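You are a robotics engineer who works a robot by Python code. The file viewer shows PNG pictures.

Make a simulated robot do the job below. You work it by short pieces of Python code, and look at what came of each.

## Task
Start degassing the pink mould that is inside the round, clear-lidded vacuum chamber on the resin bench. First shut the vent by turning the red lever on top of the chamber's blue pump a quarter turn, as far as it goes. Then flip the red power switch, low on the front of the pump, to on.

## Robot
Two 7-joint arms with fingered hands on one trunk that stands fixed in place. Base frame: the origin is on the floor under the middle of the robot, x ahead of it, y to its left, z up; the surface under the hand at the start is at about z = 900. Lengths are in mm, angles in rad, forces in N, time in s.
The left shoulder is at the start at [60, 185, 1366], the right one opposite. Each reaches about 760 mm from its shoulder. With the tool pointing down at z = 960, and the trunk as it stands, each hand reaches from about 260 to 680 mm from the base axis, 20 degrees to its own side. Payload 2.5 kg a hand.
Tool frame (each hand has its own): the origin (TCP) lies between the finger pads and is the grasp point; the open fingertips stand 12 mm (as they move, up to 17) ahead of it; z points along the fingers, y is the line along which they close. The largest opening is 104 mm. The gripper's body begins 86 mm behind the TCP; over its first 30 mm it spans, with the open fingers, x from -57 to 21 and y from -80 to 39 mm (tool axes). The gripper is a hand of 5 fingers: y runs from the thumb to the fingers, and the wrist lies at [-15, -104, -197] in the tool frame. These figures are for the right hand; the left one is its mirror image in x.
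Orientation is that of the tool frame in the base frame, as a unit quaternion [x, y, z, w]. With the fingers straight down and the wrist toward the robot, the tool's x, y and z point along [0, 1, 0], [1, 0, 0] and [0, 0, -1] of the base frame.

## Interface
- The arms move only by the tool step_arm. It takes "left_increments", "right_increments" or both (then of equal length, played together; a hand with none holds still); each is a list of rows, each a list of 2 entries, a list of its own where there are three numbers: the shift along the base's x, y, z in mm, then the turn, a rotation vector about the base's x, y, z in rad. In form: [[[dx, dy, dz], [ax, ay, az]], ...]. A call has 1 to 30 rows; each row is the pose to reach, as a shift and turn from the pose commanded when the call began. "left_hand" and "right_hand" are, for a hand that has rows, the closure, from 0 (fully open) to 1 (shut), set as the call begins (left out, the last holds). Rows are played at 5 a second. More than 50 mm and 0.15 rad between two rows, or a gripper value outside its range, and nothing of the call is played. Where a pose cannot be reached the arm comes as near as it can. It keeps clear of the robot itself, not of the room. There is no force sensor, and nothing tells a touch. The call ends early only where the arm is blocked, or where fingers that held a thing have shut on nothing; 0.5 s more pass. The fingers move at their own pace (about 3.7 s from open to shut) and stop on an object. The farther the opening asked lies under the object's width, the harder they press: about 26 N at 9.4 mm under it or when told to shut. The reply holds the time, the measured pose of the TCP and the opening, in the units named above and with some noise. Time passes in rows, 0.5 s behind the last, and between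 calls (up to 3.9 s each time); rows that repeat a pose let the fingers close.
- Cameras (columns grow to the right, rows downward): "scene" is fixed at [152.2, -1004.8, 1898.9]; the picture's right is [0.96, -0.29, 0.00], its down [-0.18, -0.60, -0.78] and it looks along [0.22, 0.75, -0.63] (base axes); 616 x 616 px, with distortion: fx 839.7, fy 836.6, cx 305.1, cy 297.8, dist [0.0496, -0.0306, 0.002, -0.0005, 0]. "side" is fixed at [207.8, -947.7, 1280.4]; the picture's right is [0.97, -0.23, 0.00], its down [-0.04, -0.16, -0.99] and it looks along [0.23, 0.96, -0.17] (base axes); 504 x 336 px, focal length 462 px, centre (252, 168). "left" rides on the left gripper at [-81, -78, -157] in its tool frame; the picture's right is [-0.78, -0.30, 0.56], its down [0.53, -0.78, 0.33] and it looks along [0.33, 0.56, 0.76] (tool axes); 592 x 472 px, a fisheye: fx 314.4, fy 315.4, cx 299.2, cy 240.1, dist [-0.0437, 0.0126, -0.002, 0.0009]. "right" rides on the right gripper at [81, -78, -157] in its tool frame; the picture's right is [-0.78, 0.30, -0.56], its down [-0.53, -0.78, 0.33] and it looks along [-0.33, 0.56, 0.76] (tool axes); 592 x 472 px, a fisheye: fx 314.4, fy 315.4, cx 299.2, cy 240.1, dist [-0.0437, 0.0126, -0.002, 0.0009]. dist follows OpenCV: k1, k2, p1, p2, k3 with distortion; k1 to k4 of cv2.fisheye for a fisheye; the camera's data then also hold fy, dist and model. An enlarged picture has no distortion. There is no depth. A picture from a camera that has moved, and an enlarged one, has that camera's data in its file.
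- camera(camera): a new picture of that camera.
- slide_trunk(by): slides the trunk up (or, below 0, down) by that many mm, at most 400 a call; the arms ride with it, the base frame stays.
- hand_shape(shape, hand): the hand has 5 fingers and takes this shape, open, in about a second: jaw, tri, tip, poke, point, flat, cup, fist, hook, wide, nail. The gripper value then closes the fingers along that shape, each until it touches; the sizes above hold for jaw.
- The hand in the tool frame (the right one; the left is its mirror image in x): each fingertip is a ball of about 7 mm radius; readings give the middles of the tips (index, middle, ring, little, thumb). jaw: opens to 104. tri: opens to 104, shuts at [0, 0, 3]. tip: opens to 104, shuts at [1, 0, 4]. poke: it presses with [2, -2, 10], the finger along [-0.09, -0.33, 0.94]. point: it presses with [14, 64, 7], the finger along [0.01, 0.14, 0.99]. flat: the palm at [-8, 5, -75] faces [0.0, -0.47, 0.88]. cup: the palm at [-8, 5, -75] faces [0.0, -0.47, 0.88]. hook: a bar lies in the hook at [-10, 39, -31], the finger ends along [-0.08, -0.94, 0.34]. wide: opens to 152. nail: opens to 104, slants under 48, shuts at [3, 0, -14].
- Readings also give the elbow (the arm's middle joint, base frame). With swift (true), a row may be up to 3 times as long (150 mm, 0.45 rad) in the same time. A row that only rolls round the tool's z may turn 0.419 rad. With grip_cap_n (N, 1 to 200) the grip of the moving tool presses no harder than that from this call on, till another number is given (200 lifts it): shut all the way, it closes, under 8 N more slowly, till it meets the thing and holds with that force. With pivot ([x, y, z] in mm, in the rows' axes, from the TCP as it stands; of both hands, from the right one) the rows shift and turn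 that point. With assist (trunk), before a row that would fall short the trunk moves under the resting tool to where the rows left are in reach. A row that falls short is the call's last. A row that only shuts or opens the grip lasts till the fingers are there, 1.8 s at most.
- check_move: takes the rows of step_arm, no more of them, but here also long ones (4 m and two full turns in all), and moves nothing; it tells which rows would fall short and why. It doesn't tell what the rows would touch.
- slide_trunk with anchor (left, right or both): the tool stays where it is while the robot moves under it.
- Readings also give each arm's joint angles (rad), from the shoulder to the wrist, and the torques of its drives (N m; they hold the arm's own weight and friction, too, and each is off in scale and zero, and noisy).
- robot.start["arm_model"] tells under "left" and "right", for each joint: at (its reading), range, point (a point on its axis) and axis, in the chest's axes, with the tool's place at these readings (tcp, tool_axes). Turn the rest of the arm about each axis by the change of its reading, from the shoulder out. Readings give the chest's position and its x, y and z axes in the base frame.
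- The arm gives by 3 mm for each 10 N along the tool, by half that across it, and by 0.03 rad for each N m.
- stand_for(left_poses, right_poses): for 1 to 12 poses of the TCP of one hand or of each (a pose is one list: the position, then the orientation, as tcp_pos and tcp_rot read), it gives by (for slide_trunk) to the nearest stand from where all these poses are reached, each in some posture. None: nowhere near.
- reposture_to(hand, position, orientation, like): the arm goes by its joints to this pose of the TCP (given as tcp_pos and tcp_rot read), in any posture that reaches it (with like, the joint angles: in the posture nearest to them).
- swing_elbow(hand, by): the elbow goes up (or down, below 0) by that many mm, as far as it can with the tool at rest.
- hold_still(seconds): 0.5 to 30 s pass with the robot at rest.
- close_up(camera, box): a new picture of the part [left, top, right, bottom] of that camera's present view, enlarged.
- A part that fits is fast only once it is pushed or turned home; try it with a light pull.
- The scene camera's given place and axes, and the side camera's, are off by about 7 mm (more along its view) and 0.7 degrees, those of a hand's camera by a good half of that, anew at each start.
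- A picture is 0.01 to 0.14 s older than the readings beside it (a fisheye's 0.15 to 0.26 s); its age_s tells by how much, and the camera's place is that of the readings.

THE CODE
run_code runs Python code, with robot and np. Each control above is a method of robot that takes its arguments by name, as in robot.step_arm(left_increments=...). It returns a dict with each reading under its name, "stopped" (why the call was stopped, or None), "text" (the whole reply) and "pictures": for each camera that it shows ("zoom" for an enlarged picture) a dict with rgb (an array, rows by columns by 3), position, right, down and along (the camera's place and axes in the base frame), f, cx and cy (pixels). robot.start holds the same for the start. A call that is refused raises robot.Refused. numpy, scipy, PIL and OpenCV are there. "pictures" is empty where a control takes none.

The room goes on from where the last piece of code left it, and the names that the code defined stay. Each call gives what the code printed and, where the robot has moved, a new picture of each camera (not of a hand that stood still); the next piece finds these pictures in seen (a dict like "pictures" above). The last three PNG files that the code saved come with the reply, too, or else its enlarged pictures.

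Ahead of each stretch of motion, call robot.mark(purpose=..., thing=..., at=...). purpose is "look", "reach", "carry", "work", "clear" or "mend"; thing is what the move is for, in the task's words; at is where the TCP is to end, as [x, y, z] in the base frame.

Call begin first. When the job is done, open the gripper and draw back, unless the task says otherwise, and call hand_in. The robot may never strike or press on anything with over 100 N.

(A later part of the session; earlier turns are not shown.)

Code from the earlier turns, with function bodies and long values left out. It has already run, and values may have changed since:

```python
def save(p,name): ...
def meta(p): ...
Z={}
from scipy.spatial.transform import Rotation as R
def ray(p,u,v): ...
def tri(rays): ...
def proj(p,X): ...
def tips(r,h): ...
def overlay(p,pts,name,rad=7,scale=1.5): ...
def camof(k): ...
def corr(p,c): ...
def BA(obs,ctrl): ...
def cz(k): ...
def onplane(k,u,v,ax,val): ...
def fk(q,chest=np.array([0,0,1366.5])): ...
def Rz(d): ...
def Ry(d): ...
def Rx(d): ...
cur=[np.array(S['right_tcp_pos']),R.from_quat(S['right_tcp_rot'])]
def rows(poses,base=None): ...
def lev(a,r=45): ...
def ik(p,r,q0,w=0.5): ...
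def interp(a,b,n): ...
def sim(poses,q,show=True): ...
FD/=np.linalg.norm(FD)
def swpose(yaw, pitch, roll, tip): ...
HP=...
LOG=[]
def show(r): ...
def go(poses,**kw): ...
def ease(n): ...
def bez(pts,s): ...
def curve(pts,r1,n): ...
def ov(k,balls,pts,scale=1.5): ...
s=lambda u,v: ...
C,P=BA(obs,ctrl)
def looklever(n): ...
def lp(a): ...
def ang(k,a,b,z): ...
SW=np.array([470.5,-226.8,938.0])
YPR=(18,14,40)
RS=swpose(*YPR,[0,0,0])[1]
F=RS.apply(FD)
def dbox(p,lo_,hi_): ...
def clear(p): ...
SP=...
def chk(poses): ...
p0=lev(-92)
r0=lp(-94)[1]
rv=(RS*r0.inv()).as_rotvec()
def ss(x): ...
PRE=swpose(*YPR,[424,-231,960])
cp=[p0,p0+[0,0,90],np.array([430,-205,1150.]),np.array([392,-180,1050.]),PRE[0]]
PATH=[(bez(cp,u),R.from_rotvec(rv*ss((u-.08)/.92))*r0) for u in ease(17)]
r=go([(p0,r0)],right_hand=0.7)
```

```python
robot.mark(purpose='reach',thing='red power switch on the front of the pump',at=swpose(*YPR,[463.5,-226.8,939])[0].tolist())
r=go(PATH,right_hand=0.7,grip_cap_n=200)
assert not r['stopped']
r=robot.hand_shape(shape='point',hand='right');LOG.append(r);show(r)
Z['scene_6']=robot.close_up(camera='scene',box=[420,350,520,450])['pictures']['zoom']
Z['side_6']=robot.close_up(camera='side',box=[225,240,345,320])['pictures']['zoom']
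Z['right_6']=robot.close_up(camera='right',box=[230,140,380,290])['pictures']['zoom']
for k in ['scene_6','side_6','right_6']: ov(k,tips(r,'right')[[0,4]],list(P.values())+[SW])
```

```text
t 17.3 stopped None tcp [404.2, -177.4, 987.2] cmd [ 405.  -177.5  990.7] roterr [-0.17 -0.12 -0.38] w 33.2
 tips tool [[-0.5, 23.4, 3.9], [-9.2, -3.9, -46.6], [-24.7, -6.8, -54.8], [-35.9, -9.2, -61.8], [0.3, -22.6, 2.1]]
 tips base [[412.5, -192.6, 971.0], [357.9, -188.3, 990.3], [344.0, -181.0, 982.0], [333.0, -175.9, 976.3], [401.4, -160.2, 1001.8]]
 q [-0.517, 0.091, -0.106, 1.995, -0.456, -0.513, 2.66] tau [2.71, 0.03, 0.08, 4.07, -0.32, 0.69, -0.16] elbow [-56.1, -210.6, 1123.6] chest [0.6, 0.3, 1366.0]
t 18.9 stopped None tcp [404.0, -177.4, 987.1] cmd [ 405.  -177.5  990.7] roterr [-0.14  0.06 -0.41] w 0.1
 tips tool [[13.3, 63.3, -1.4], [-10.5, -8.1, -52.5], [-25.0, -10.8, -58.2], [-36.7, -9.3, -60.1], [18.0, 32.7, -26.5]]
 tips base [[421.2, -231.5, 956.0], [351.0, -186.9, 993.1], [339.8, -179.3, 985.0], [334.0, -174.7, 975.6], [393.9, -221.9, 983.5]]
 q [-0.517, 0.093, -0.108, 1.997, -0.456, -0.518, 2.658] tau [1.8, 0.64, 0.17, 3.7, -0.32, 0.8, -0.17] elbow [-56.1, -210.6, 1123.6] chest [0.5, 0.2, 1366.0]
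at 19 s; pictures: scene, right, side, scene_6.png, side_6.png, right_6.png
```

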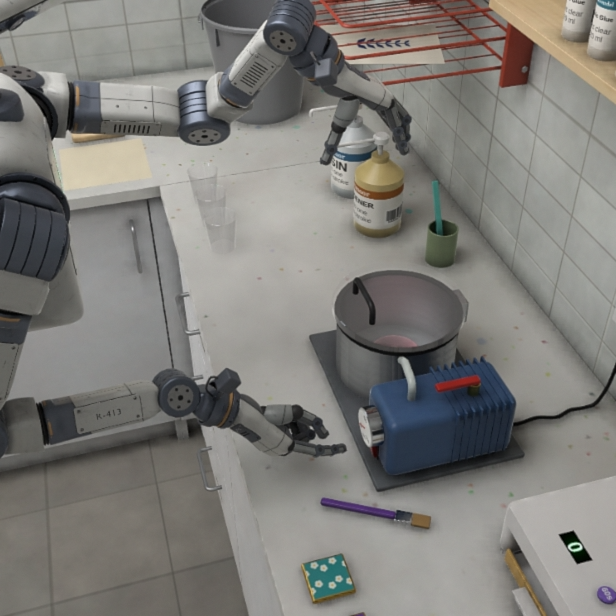

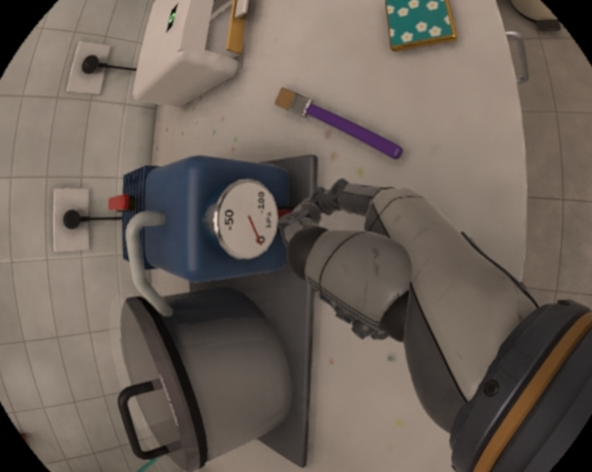

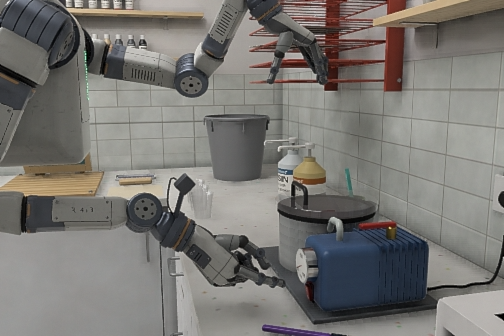

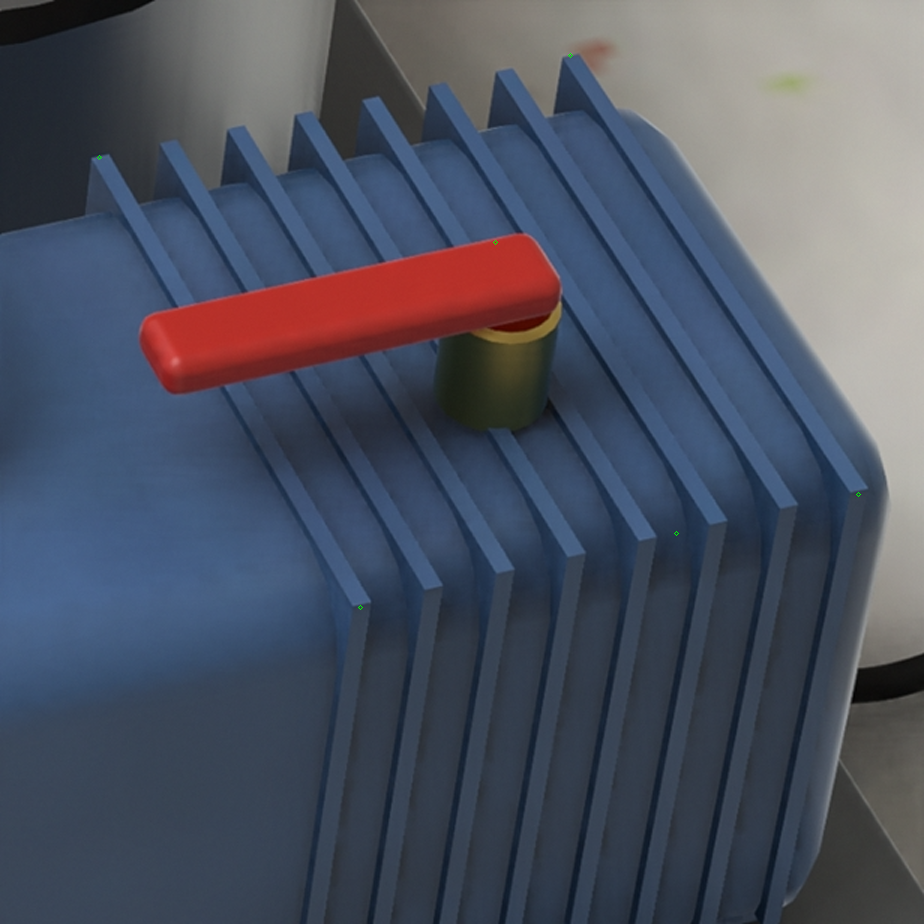

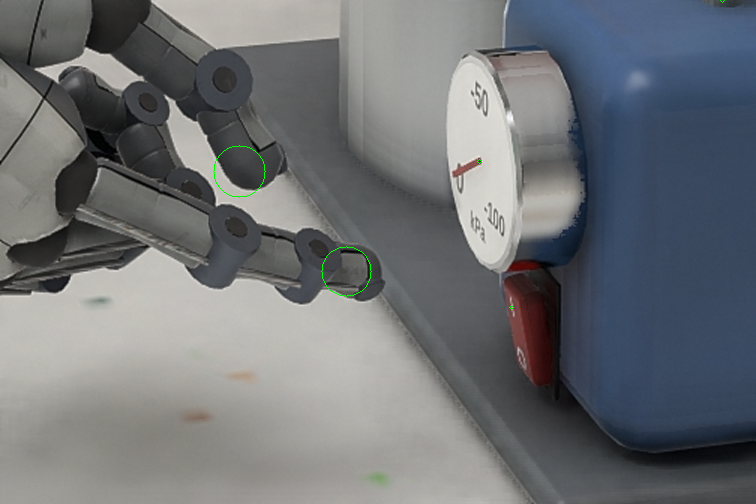

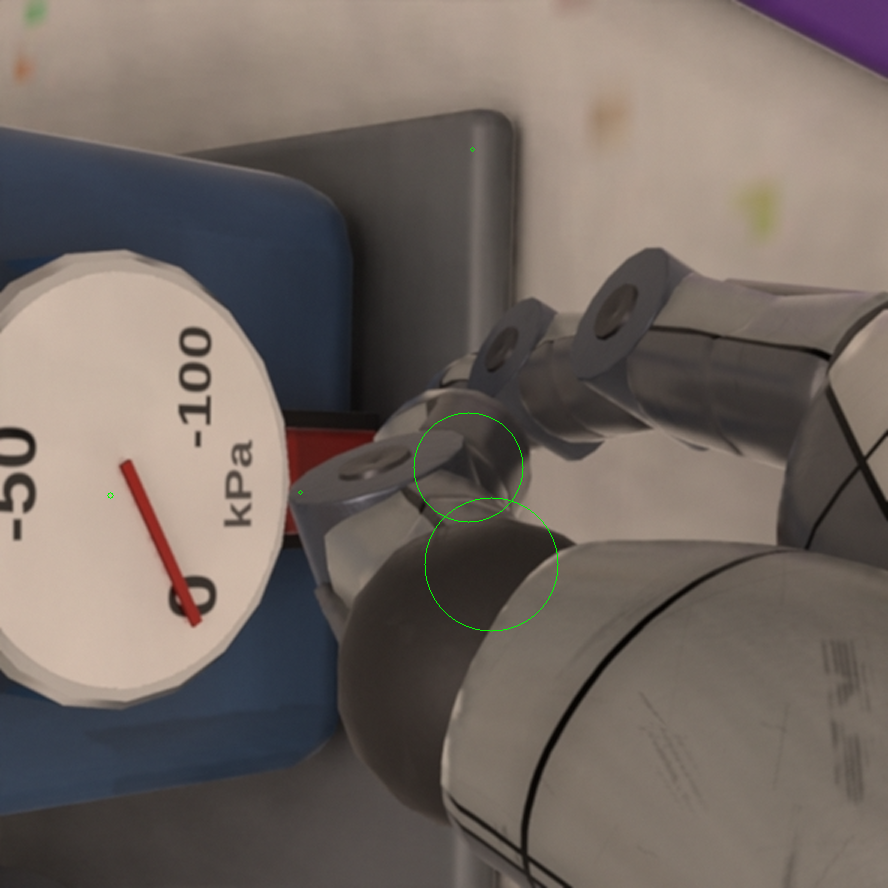

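```python
print('lever',ang('scene_6',(165,312),(510,235),1049)[0],ang('scene_6',(362,604),(859,490),1023)[0])
rr=robot.camera(camera='right');print(rr['text'],meta(rr['pictures']['right']))
print(robot.check_move(right_increments=[[[0,0,0],[0,0,0]]])['text'])
Z['scene_7']=robot.close_up(camera='scene',box=[280,385,400,505])['pictures']['zoom']
Z['side_7']=robot.close_up(camera='side',box=[225,240,345,320])['pictures']['zoom']
Z['right_7']=robot.close_up(camera='right',box=[205,125,385,305])['pictures']['zoom']
for k in ['scene_7','side_7','right_7']: ov(k,tips(r,'right')[[0,4]],list(P.values())+[SW])
```

```text
lever 0.2 359.95
taken {'position': [276.6, -230.2, 1125.1], 'right': [-0.7352, -0.0137, -0.6777], 'down': [-0.0694, 0.9961, 0.0552], 'along': [0.6743, 0.0876, -0.7333], 'f': 314.4, 'cx': 299.2, 'cy': 240.1, 'fy': 315.4, 'dist': [-0.0437, 0.0126, -0.002, 0.0009], 'model': 'fisheye', 'age_s': 0.177}
every row is in reach
right fingertips at the last pose, as now bent (base frame): [[423.0, -232.0, 957.0], [352.0, -187.0, 995.0], [341.0, -179.0, 987.0], [335.0, -174.0, 977.0], [394.0, -222.0, 985.0]]
at 19 s; pictures: scene, side, scene_7.png, side_7.png, right_7.png
```

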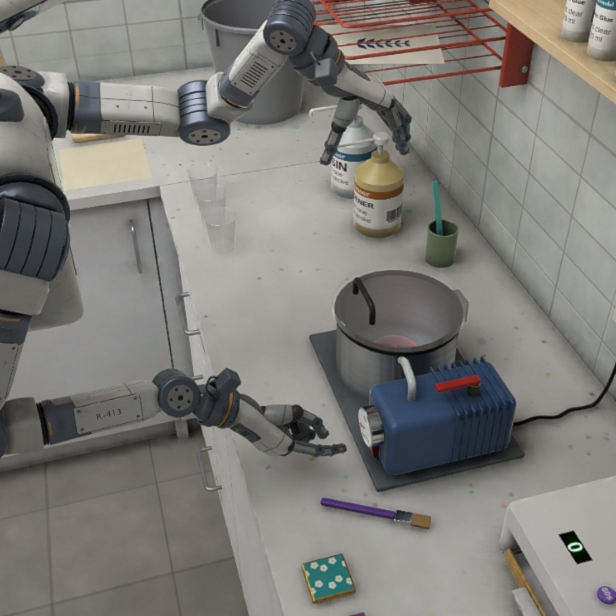

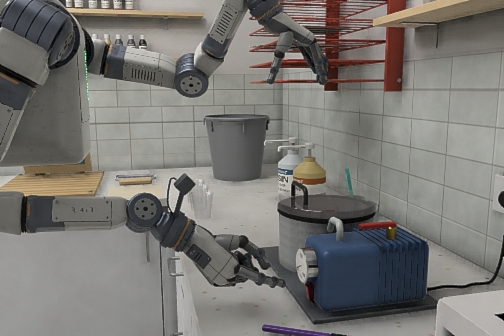

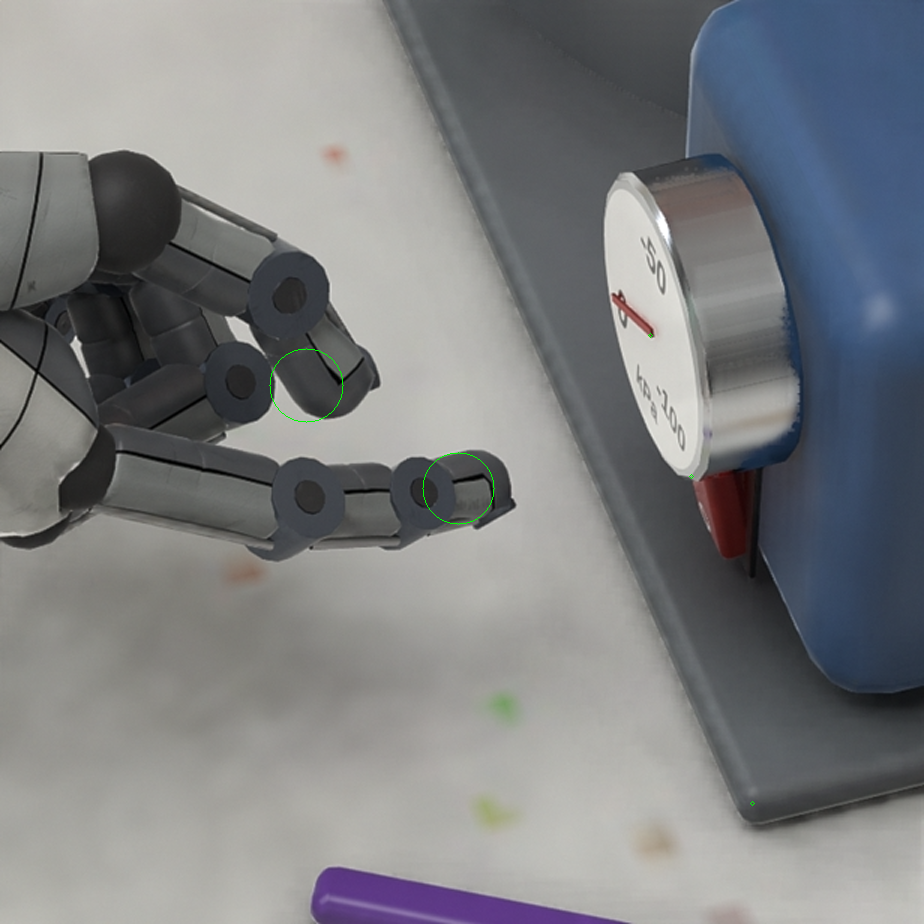

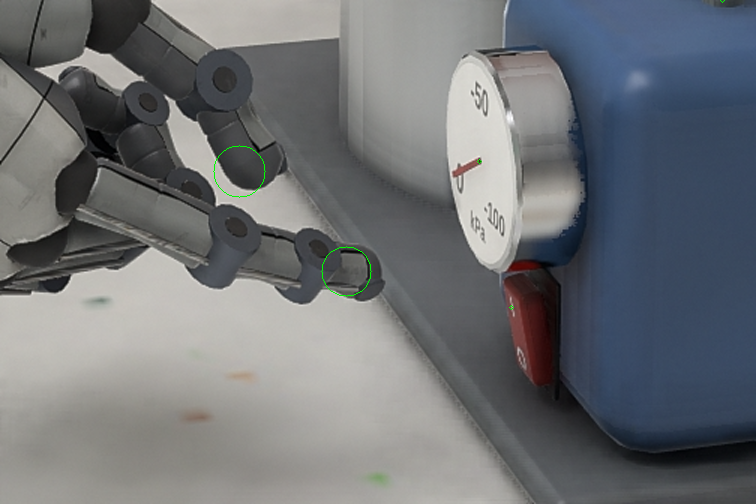

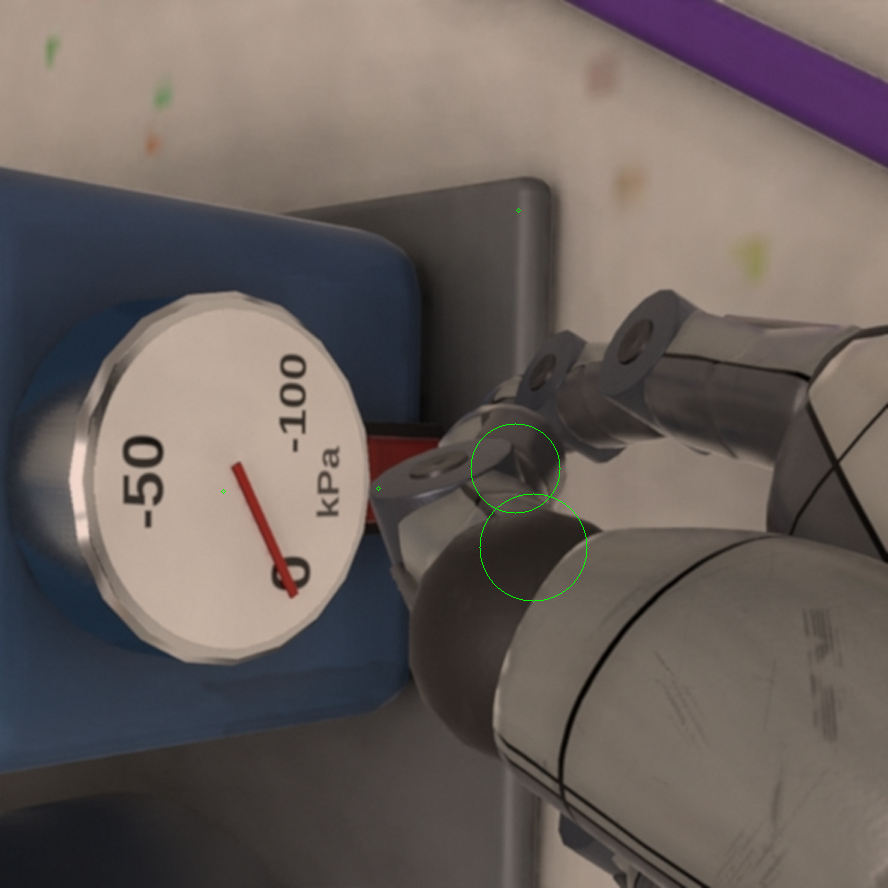

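```python
A=swpose(*YPR,[457,-228.3,942.5])[0]
robot.mark(purpose='reach',thing='red power switch on the front of the pump',at=A.tolist())
r=go(curve([A+[-20,-1,0],A],RS,5))
def looksw(n):
    Z['scene_%d'%n]=robot.close_up(camera='scene',box=[315,395,405,485])['pictures']['zoom']
    Z['side_%d'%n]=robot.close_up(camera='side',box=[255,255,335,315])['pictures']['zoom']
    Z['right_%d'%n]=robot.close_up(camera='right',box=[205,125,385,305])['pictures']['zoom']
    for k in ['scene_%d'%n,'side_%d'%n,'right_%d'%n]: ov(k,tips(LOG[-1],'right')[[0,4]],[SW])
looksw(8)
```

```text
t 20.3 stopped None tcp [436.9, -175.4, 970.4] cmd [ 438.  -174.8  973.2] roterr [-0.2   0.02 -0.33] w 0.1
 tips tool [[13.4, 63.5, 0.1], [-9.9, -6.4, -57.0], [-24.6, -9.9, -62.5], [-36.3, -10.3, -67.0], [17.3, 30.4, -27.4]]
 tips base [[455.6, -229.1, 939.1], [380.5, -188.4, 976.4], [369.2, -180.0, 968.6], [360.6, -175.1, 960.9], [425.3, -218.2, 967.9]]
 q [-0.38, 0.089, -0.124, 1.848, -0.469, -0.51, 2.688] tau [4.15, 0.61, -0.12, 3.57, -0.41, 0.64, -0.08] elbow [-20.5, -204.9, 1106.6] chest [0.6, 0.2, 1366.0]
at 20 s; pictures: scene, right, side, scene_8.png, side_8.png, right_8.png
```

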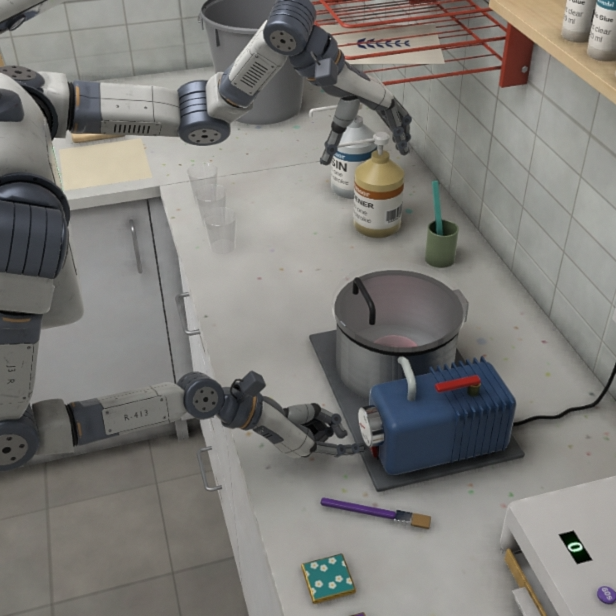

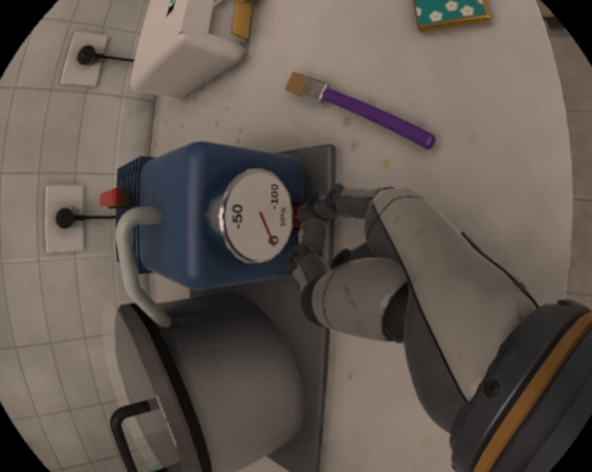

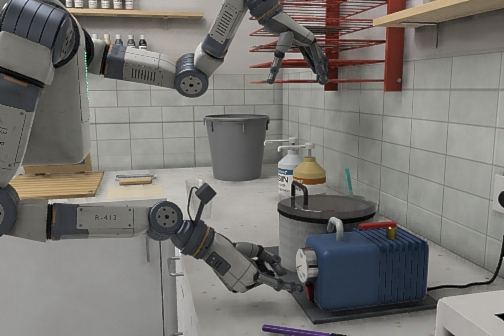

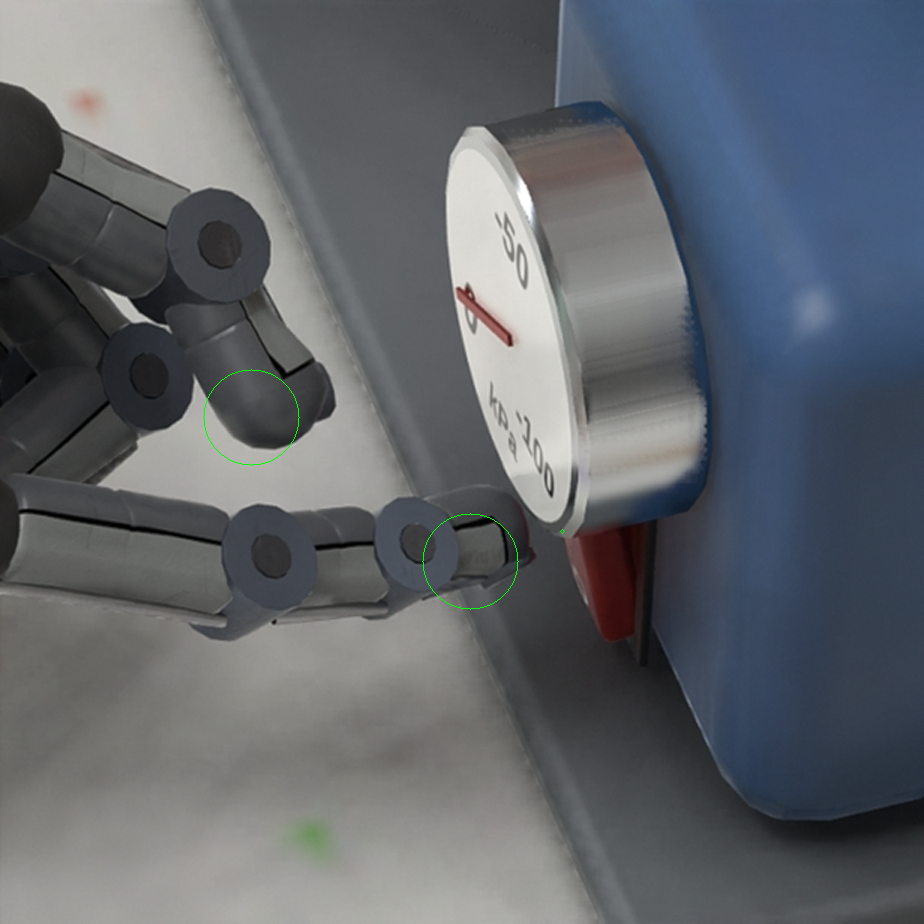

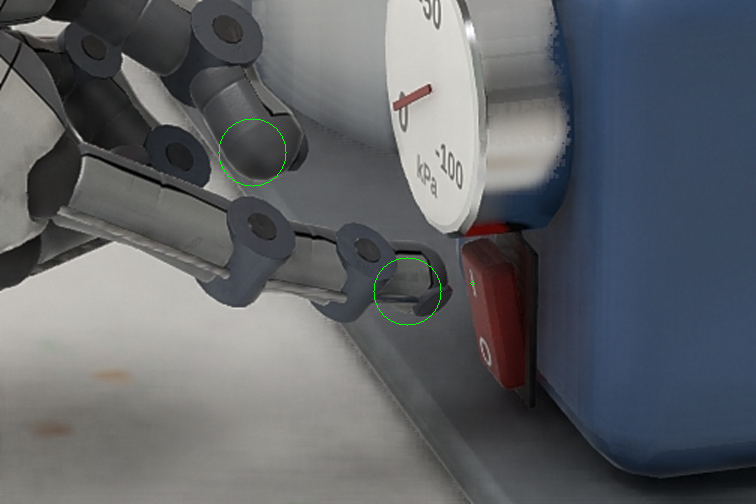

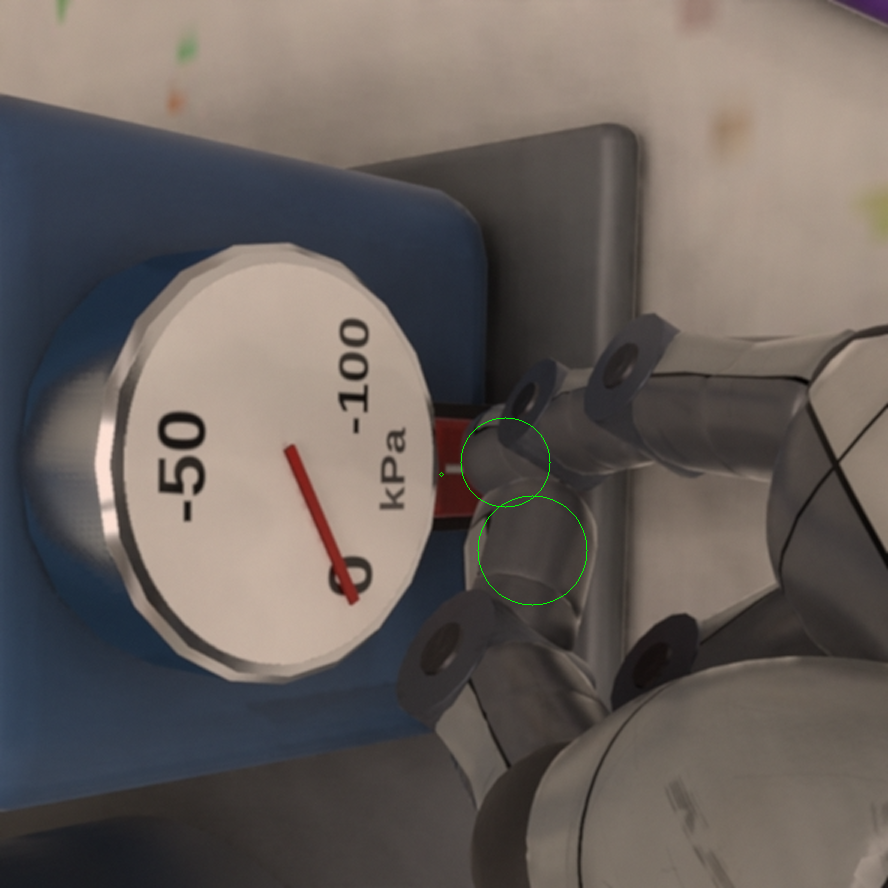

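```python
print(tri([ray(cz('scene_8'),*s(480,535)),ray(cz('side_8'),*s(414,278))]))
B=A+[12.5,0.3,-1]
robot.mark(purpose='work',thing='red power switch on the front of the pump',at=B.tolist())
r=go([(A+[4,.2,-1],RS),(A+[7.5,.3,-1],RS),(A+[10.5,.3,-1],RS),(B,RS)])
looksw(9)
```

```text
(array([ 458.16756895, -225.80030953,  940.14000667]), [0.0, 0.0])
t 21.4 stopped None tcp [448.8, -175.1, 971.2] cmd [ 450.5 -174.5  972.2] roterr [-0.31  0.25 -0.76] w 0.1
 tips tool [[14.0, 62.2, -0.1], [-9.9, -6.4, -57.0], [-24.6, -9.9, -62.5], [-36.3, -10.3, -67.0], [17.3, 30.4, -27.4]]
 tips base [[466.7, -228.4, 941.3], [392.3, -187.7, 977.4], [381.0, -179.2, 969.7], [372.5, -174.2, 962.0], [436.9, -217.8, 968.9]]
 q [-0.339, 0.079, -0.124, 1.815, -0.468, -0.524, 2.679] tau [7.12, -0.09, 0.61, 3.53, -0.35, 0.99, -0.23] elbow [-10.6, -202.9, 1106.5] chest [-0.1, 0.6, 1366.0]
at 21 s; pictures: scene, right, side, scene_9.png, side_9.png, right_9.png
```

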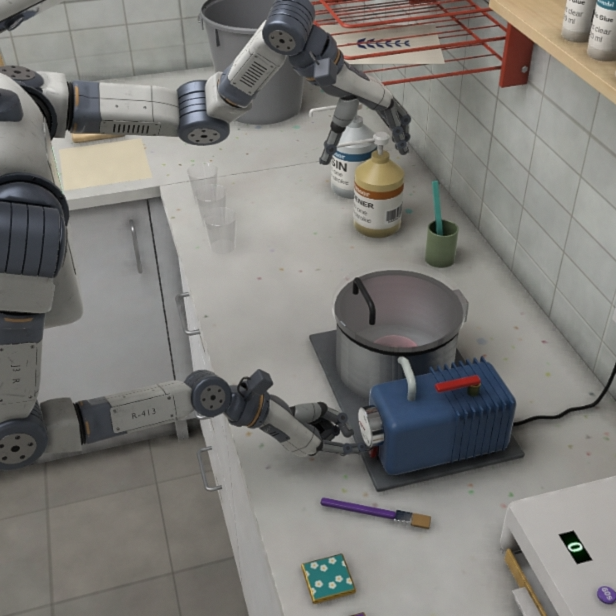

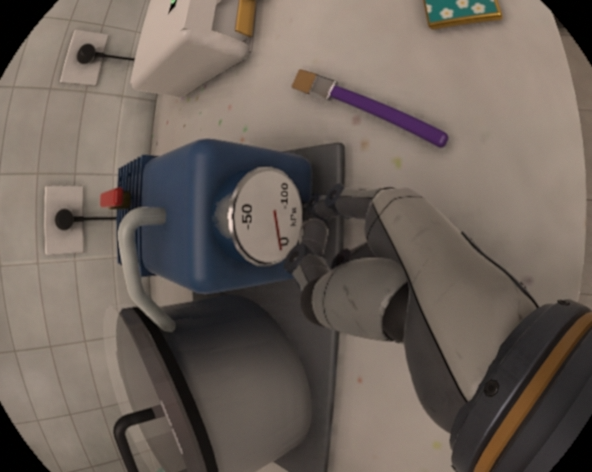

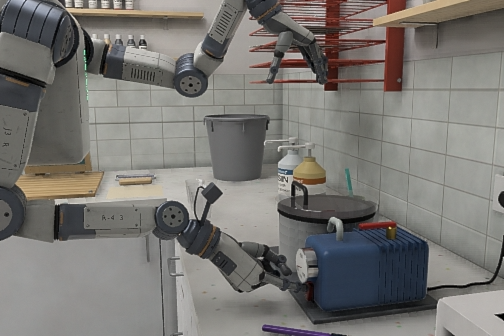

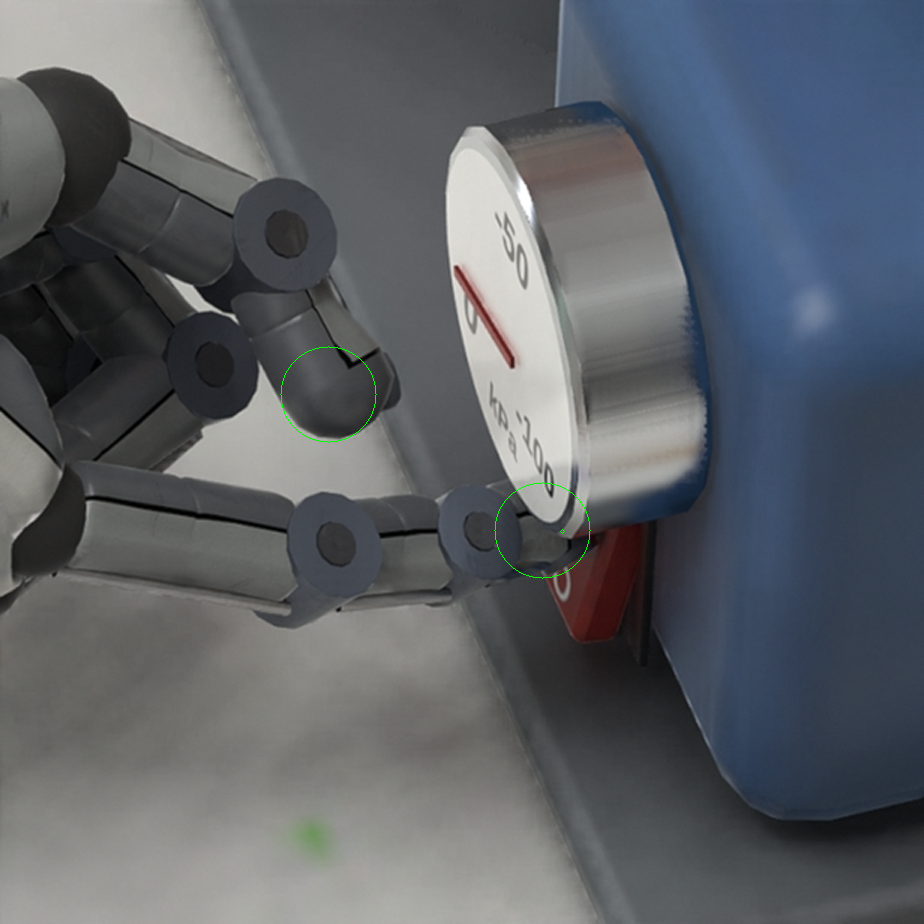

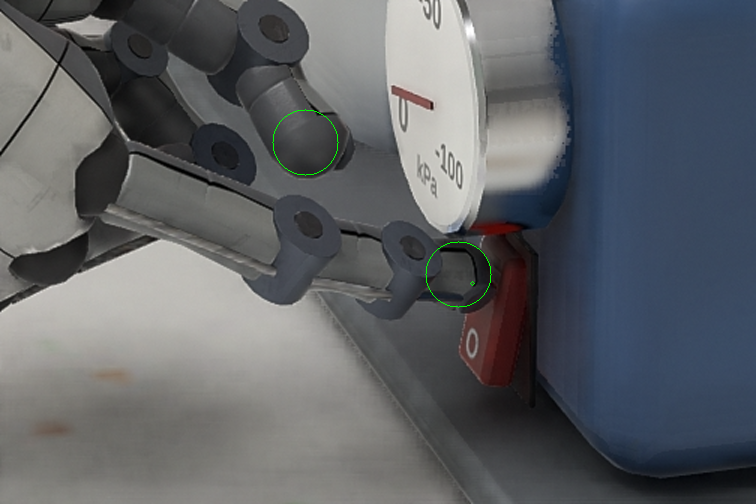

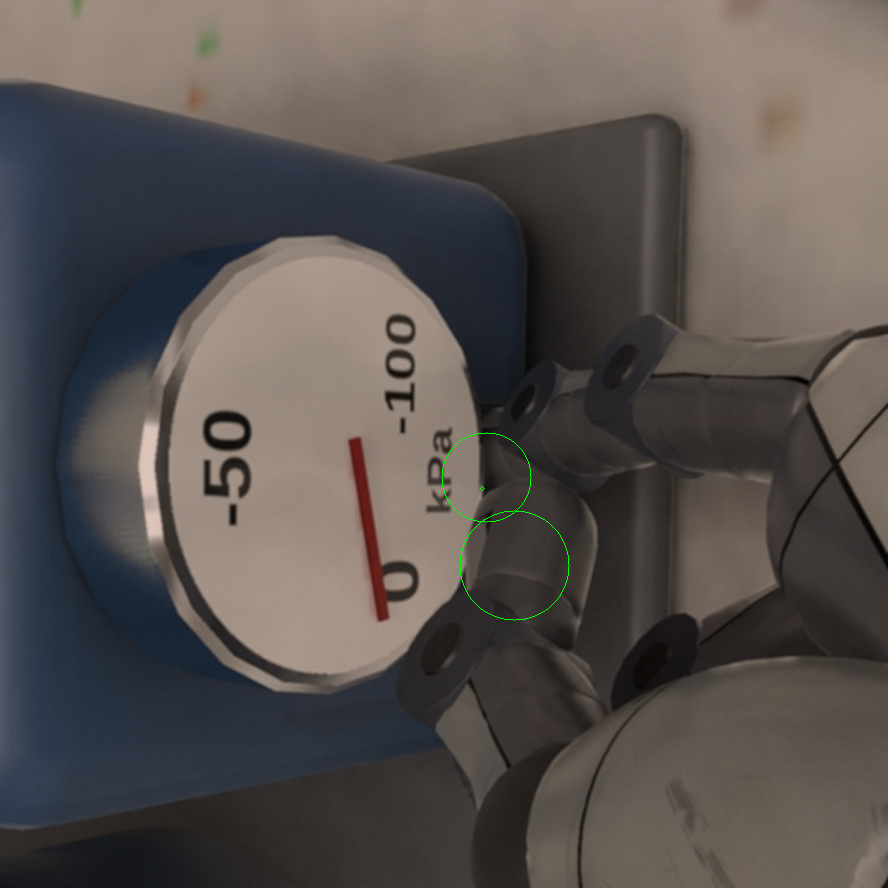

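```python
E=B+[-85,-45,105]
PATH=curve([B+[-45,0,-2],B+[-85,-15,25],E],RS,9)
print(robot.check_move(right_increments=rows(PATH))['text'].splitlines()[0])
robot.mark(purpose='clear',thing='red power switch on the front of the pump',at=E.tolist())
r=go(PATH,right_hand=0.0)
assert not r['stopped']
r=robot.hand_shape(shape='jaw',hand='right');LOG.append(r);show(r)
Z['scene_10']=robot.close_up(camera='scene',box=[420,350,520,450])['pictures']['zoom']
Z['side_10']=robot.close_up(camera='side',box=[260,243,360,318])['pictures']['zoom']
ov('scene_10',[],[P[k] for k in ['f1r','f1l','f8r','f8l']]);ov('side_10',[],[])
```

```text
every row is in reach
t 23.7 stopped None tcp [365.1, -219.0, 1075.3] cmd [ 365.5 -219.5 1077.2] roterr [-0.12  0.15 -0.37] w 0.1
 tips tool [[13.3, 62.9, -0.4], [-9.9, -6.4, -57.0], [-24.6, -9.9, -62.5], [-36.3, -10.3, -67.0], [17.3, 30.4, -27.4]]
 tips base [[383.1, -272.4, 1044.3], [308.7, -232.0, 1081.4], [297.4, -223.5, 1073.7], [288.8, -218.6, 1066.0], [353.5, -261.8, 1072.8]]
 q [-0.724, 0.291, 0.019, 2.407, -0.216, -0.717, 2.615] tau [0.64, 0.74, 1.5, 3.69, -0.41, 0.86, -0.07] elbow [-95.8, -263.7, 1161.1] chest [0.5, -0.7, 1366.1]
t 24.6 stopped None tcp [365.6, -218.9, 1075.3] cmd [ 365.5 -219.5 1077.2] roterr [-0.19  0.11 -0.29] w 91.4
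 tips tool [[6.6, 57.4, 2.9], [-11.3, 51.4, 3.9], [-26.9, 53.0, 2.1], [-44.9, 45.9, -13.5], [0.8, -56.1, 1.6]]
 tips base [[382.9, -263.2, 1042.4], [375.7, -248.6, 1032.9], [368.4, -241.9, 1020.5], [346.0, -233.2, 1014.3], [355.5, -177.7, 1112.1]]
 q [-0.723, 0.288, 0.017, 2.405, -0.218, -0.714, 2.615] tau [-0.53, 1.34, 1.65, 3.88, -0.35, 0.74, -0.16] elbow [-92.6, -261.0, 1157.8] chest [0.5, -0.7, 1366.2]
at 25 s; pictures: scene, right, side, scene_10.png, side_10.png
```

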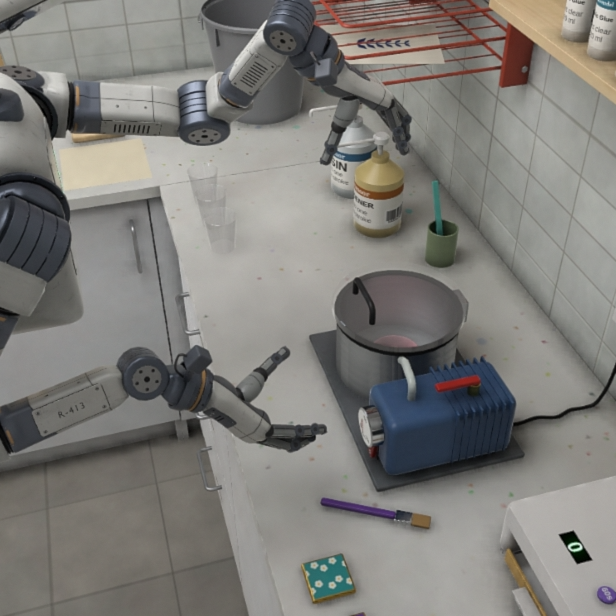

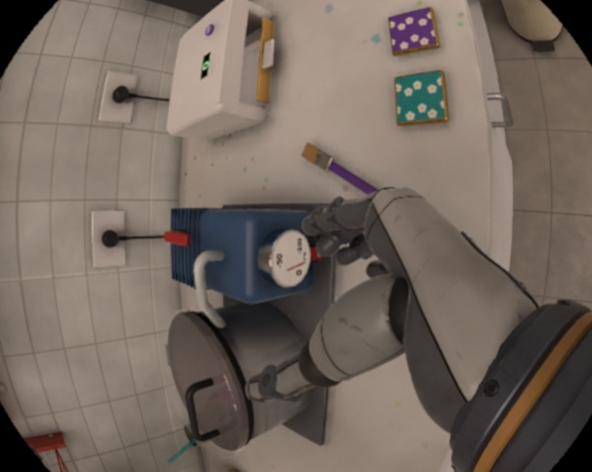

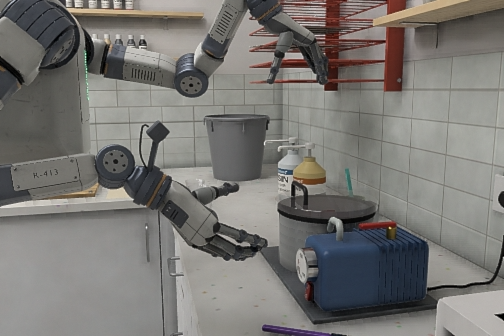

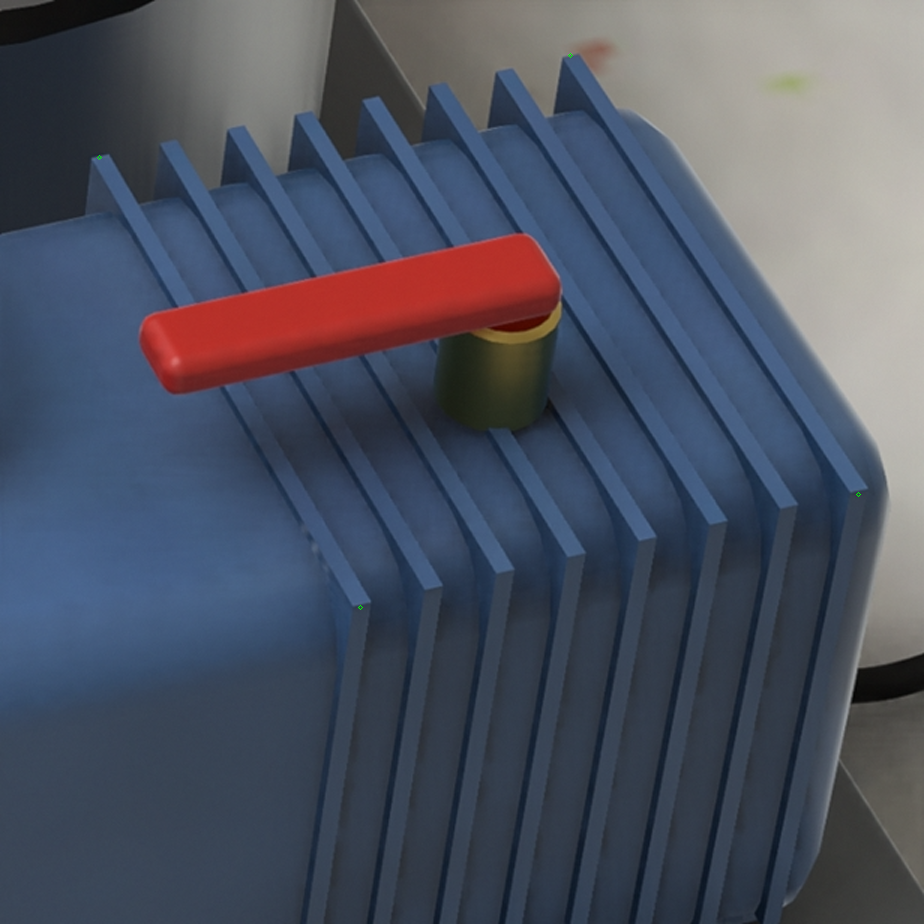

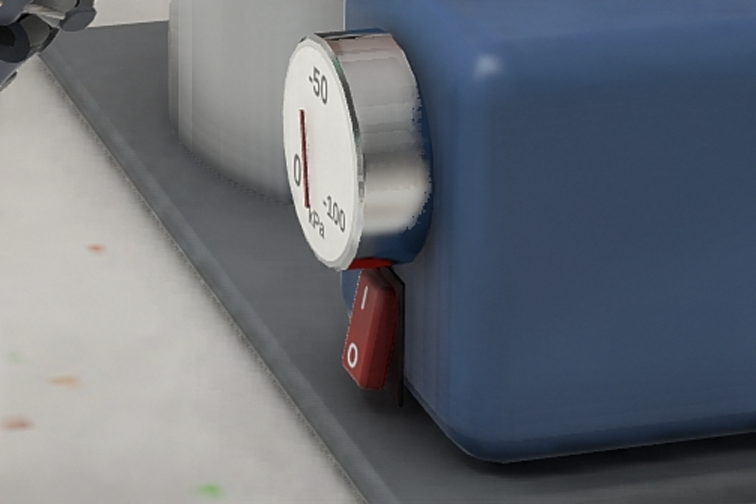

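Request:
hand_in()

```text
Handed in.
```

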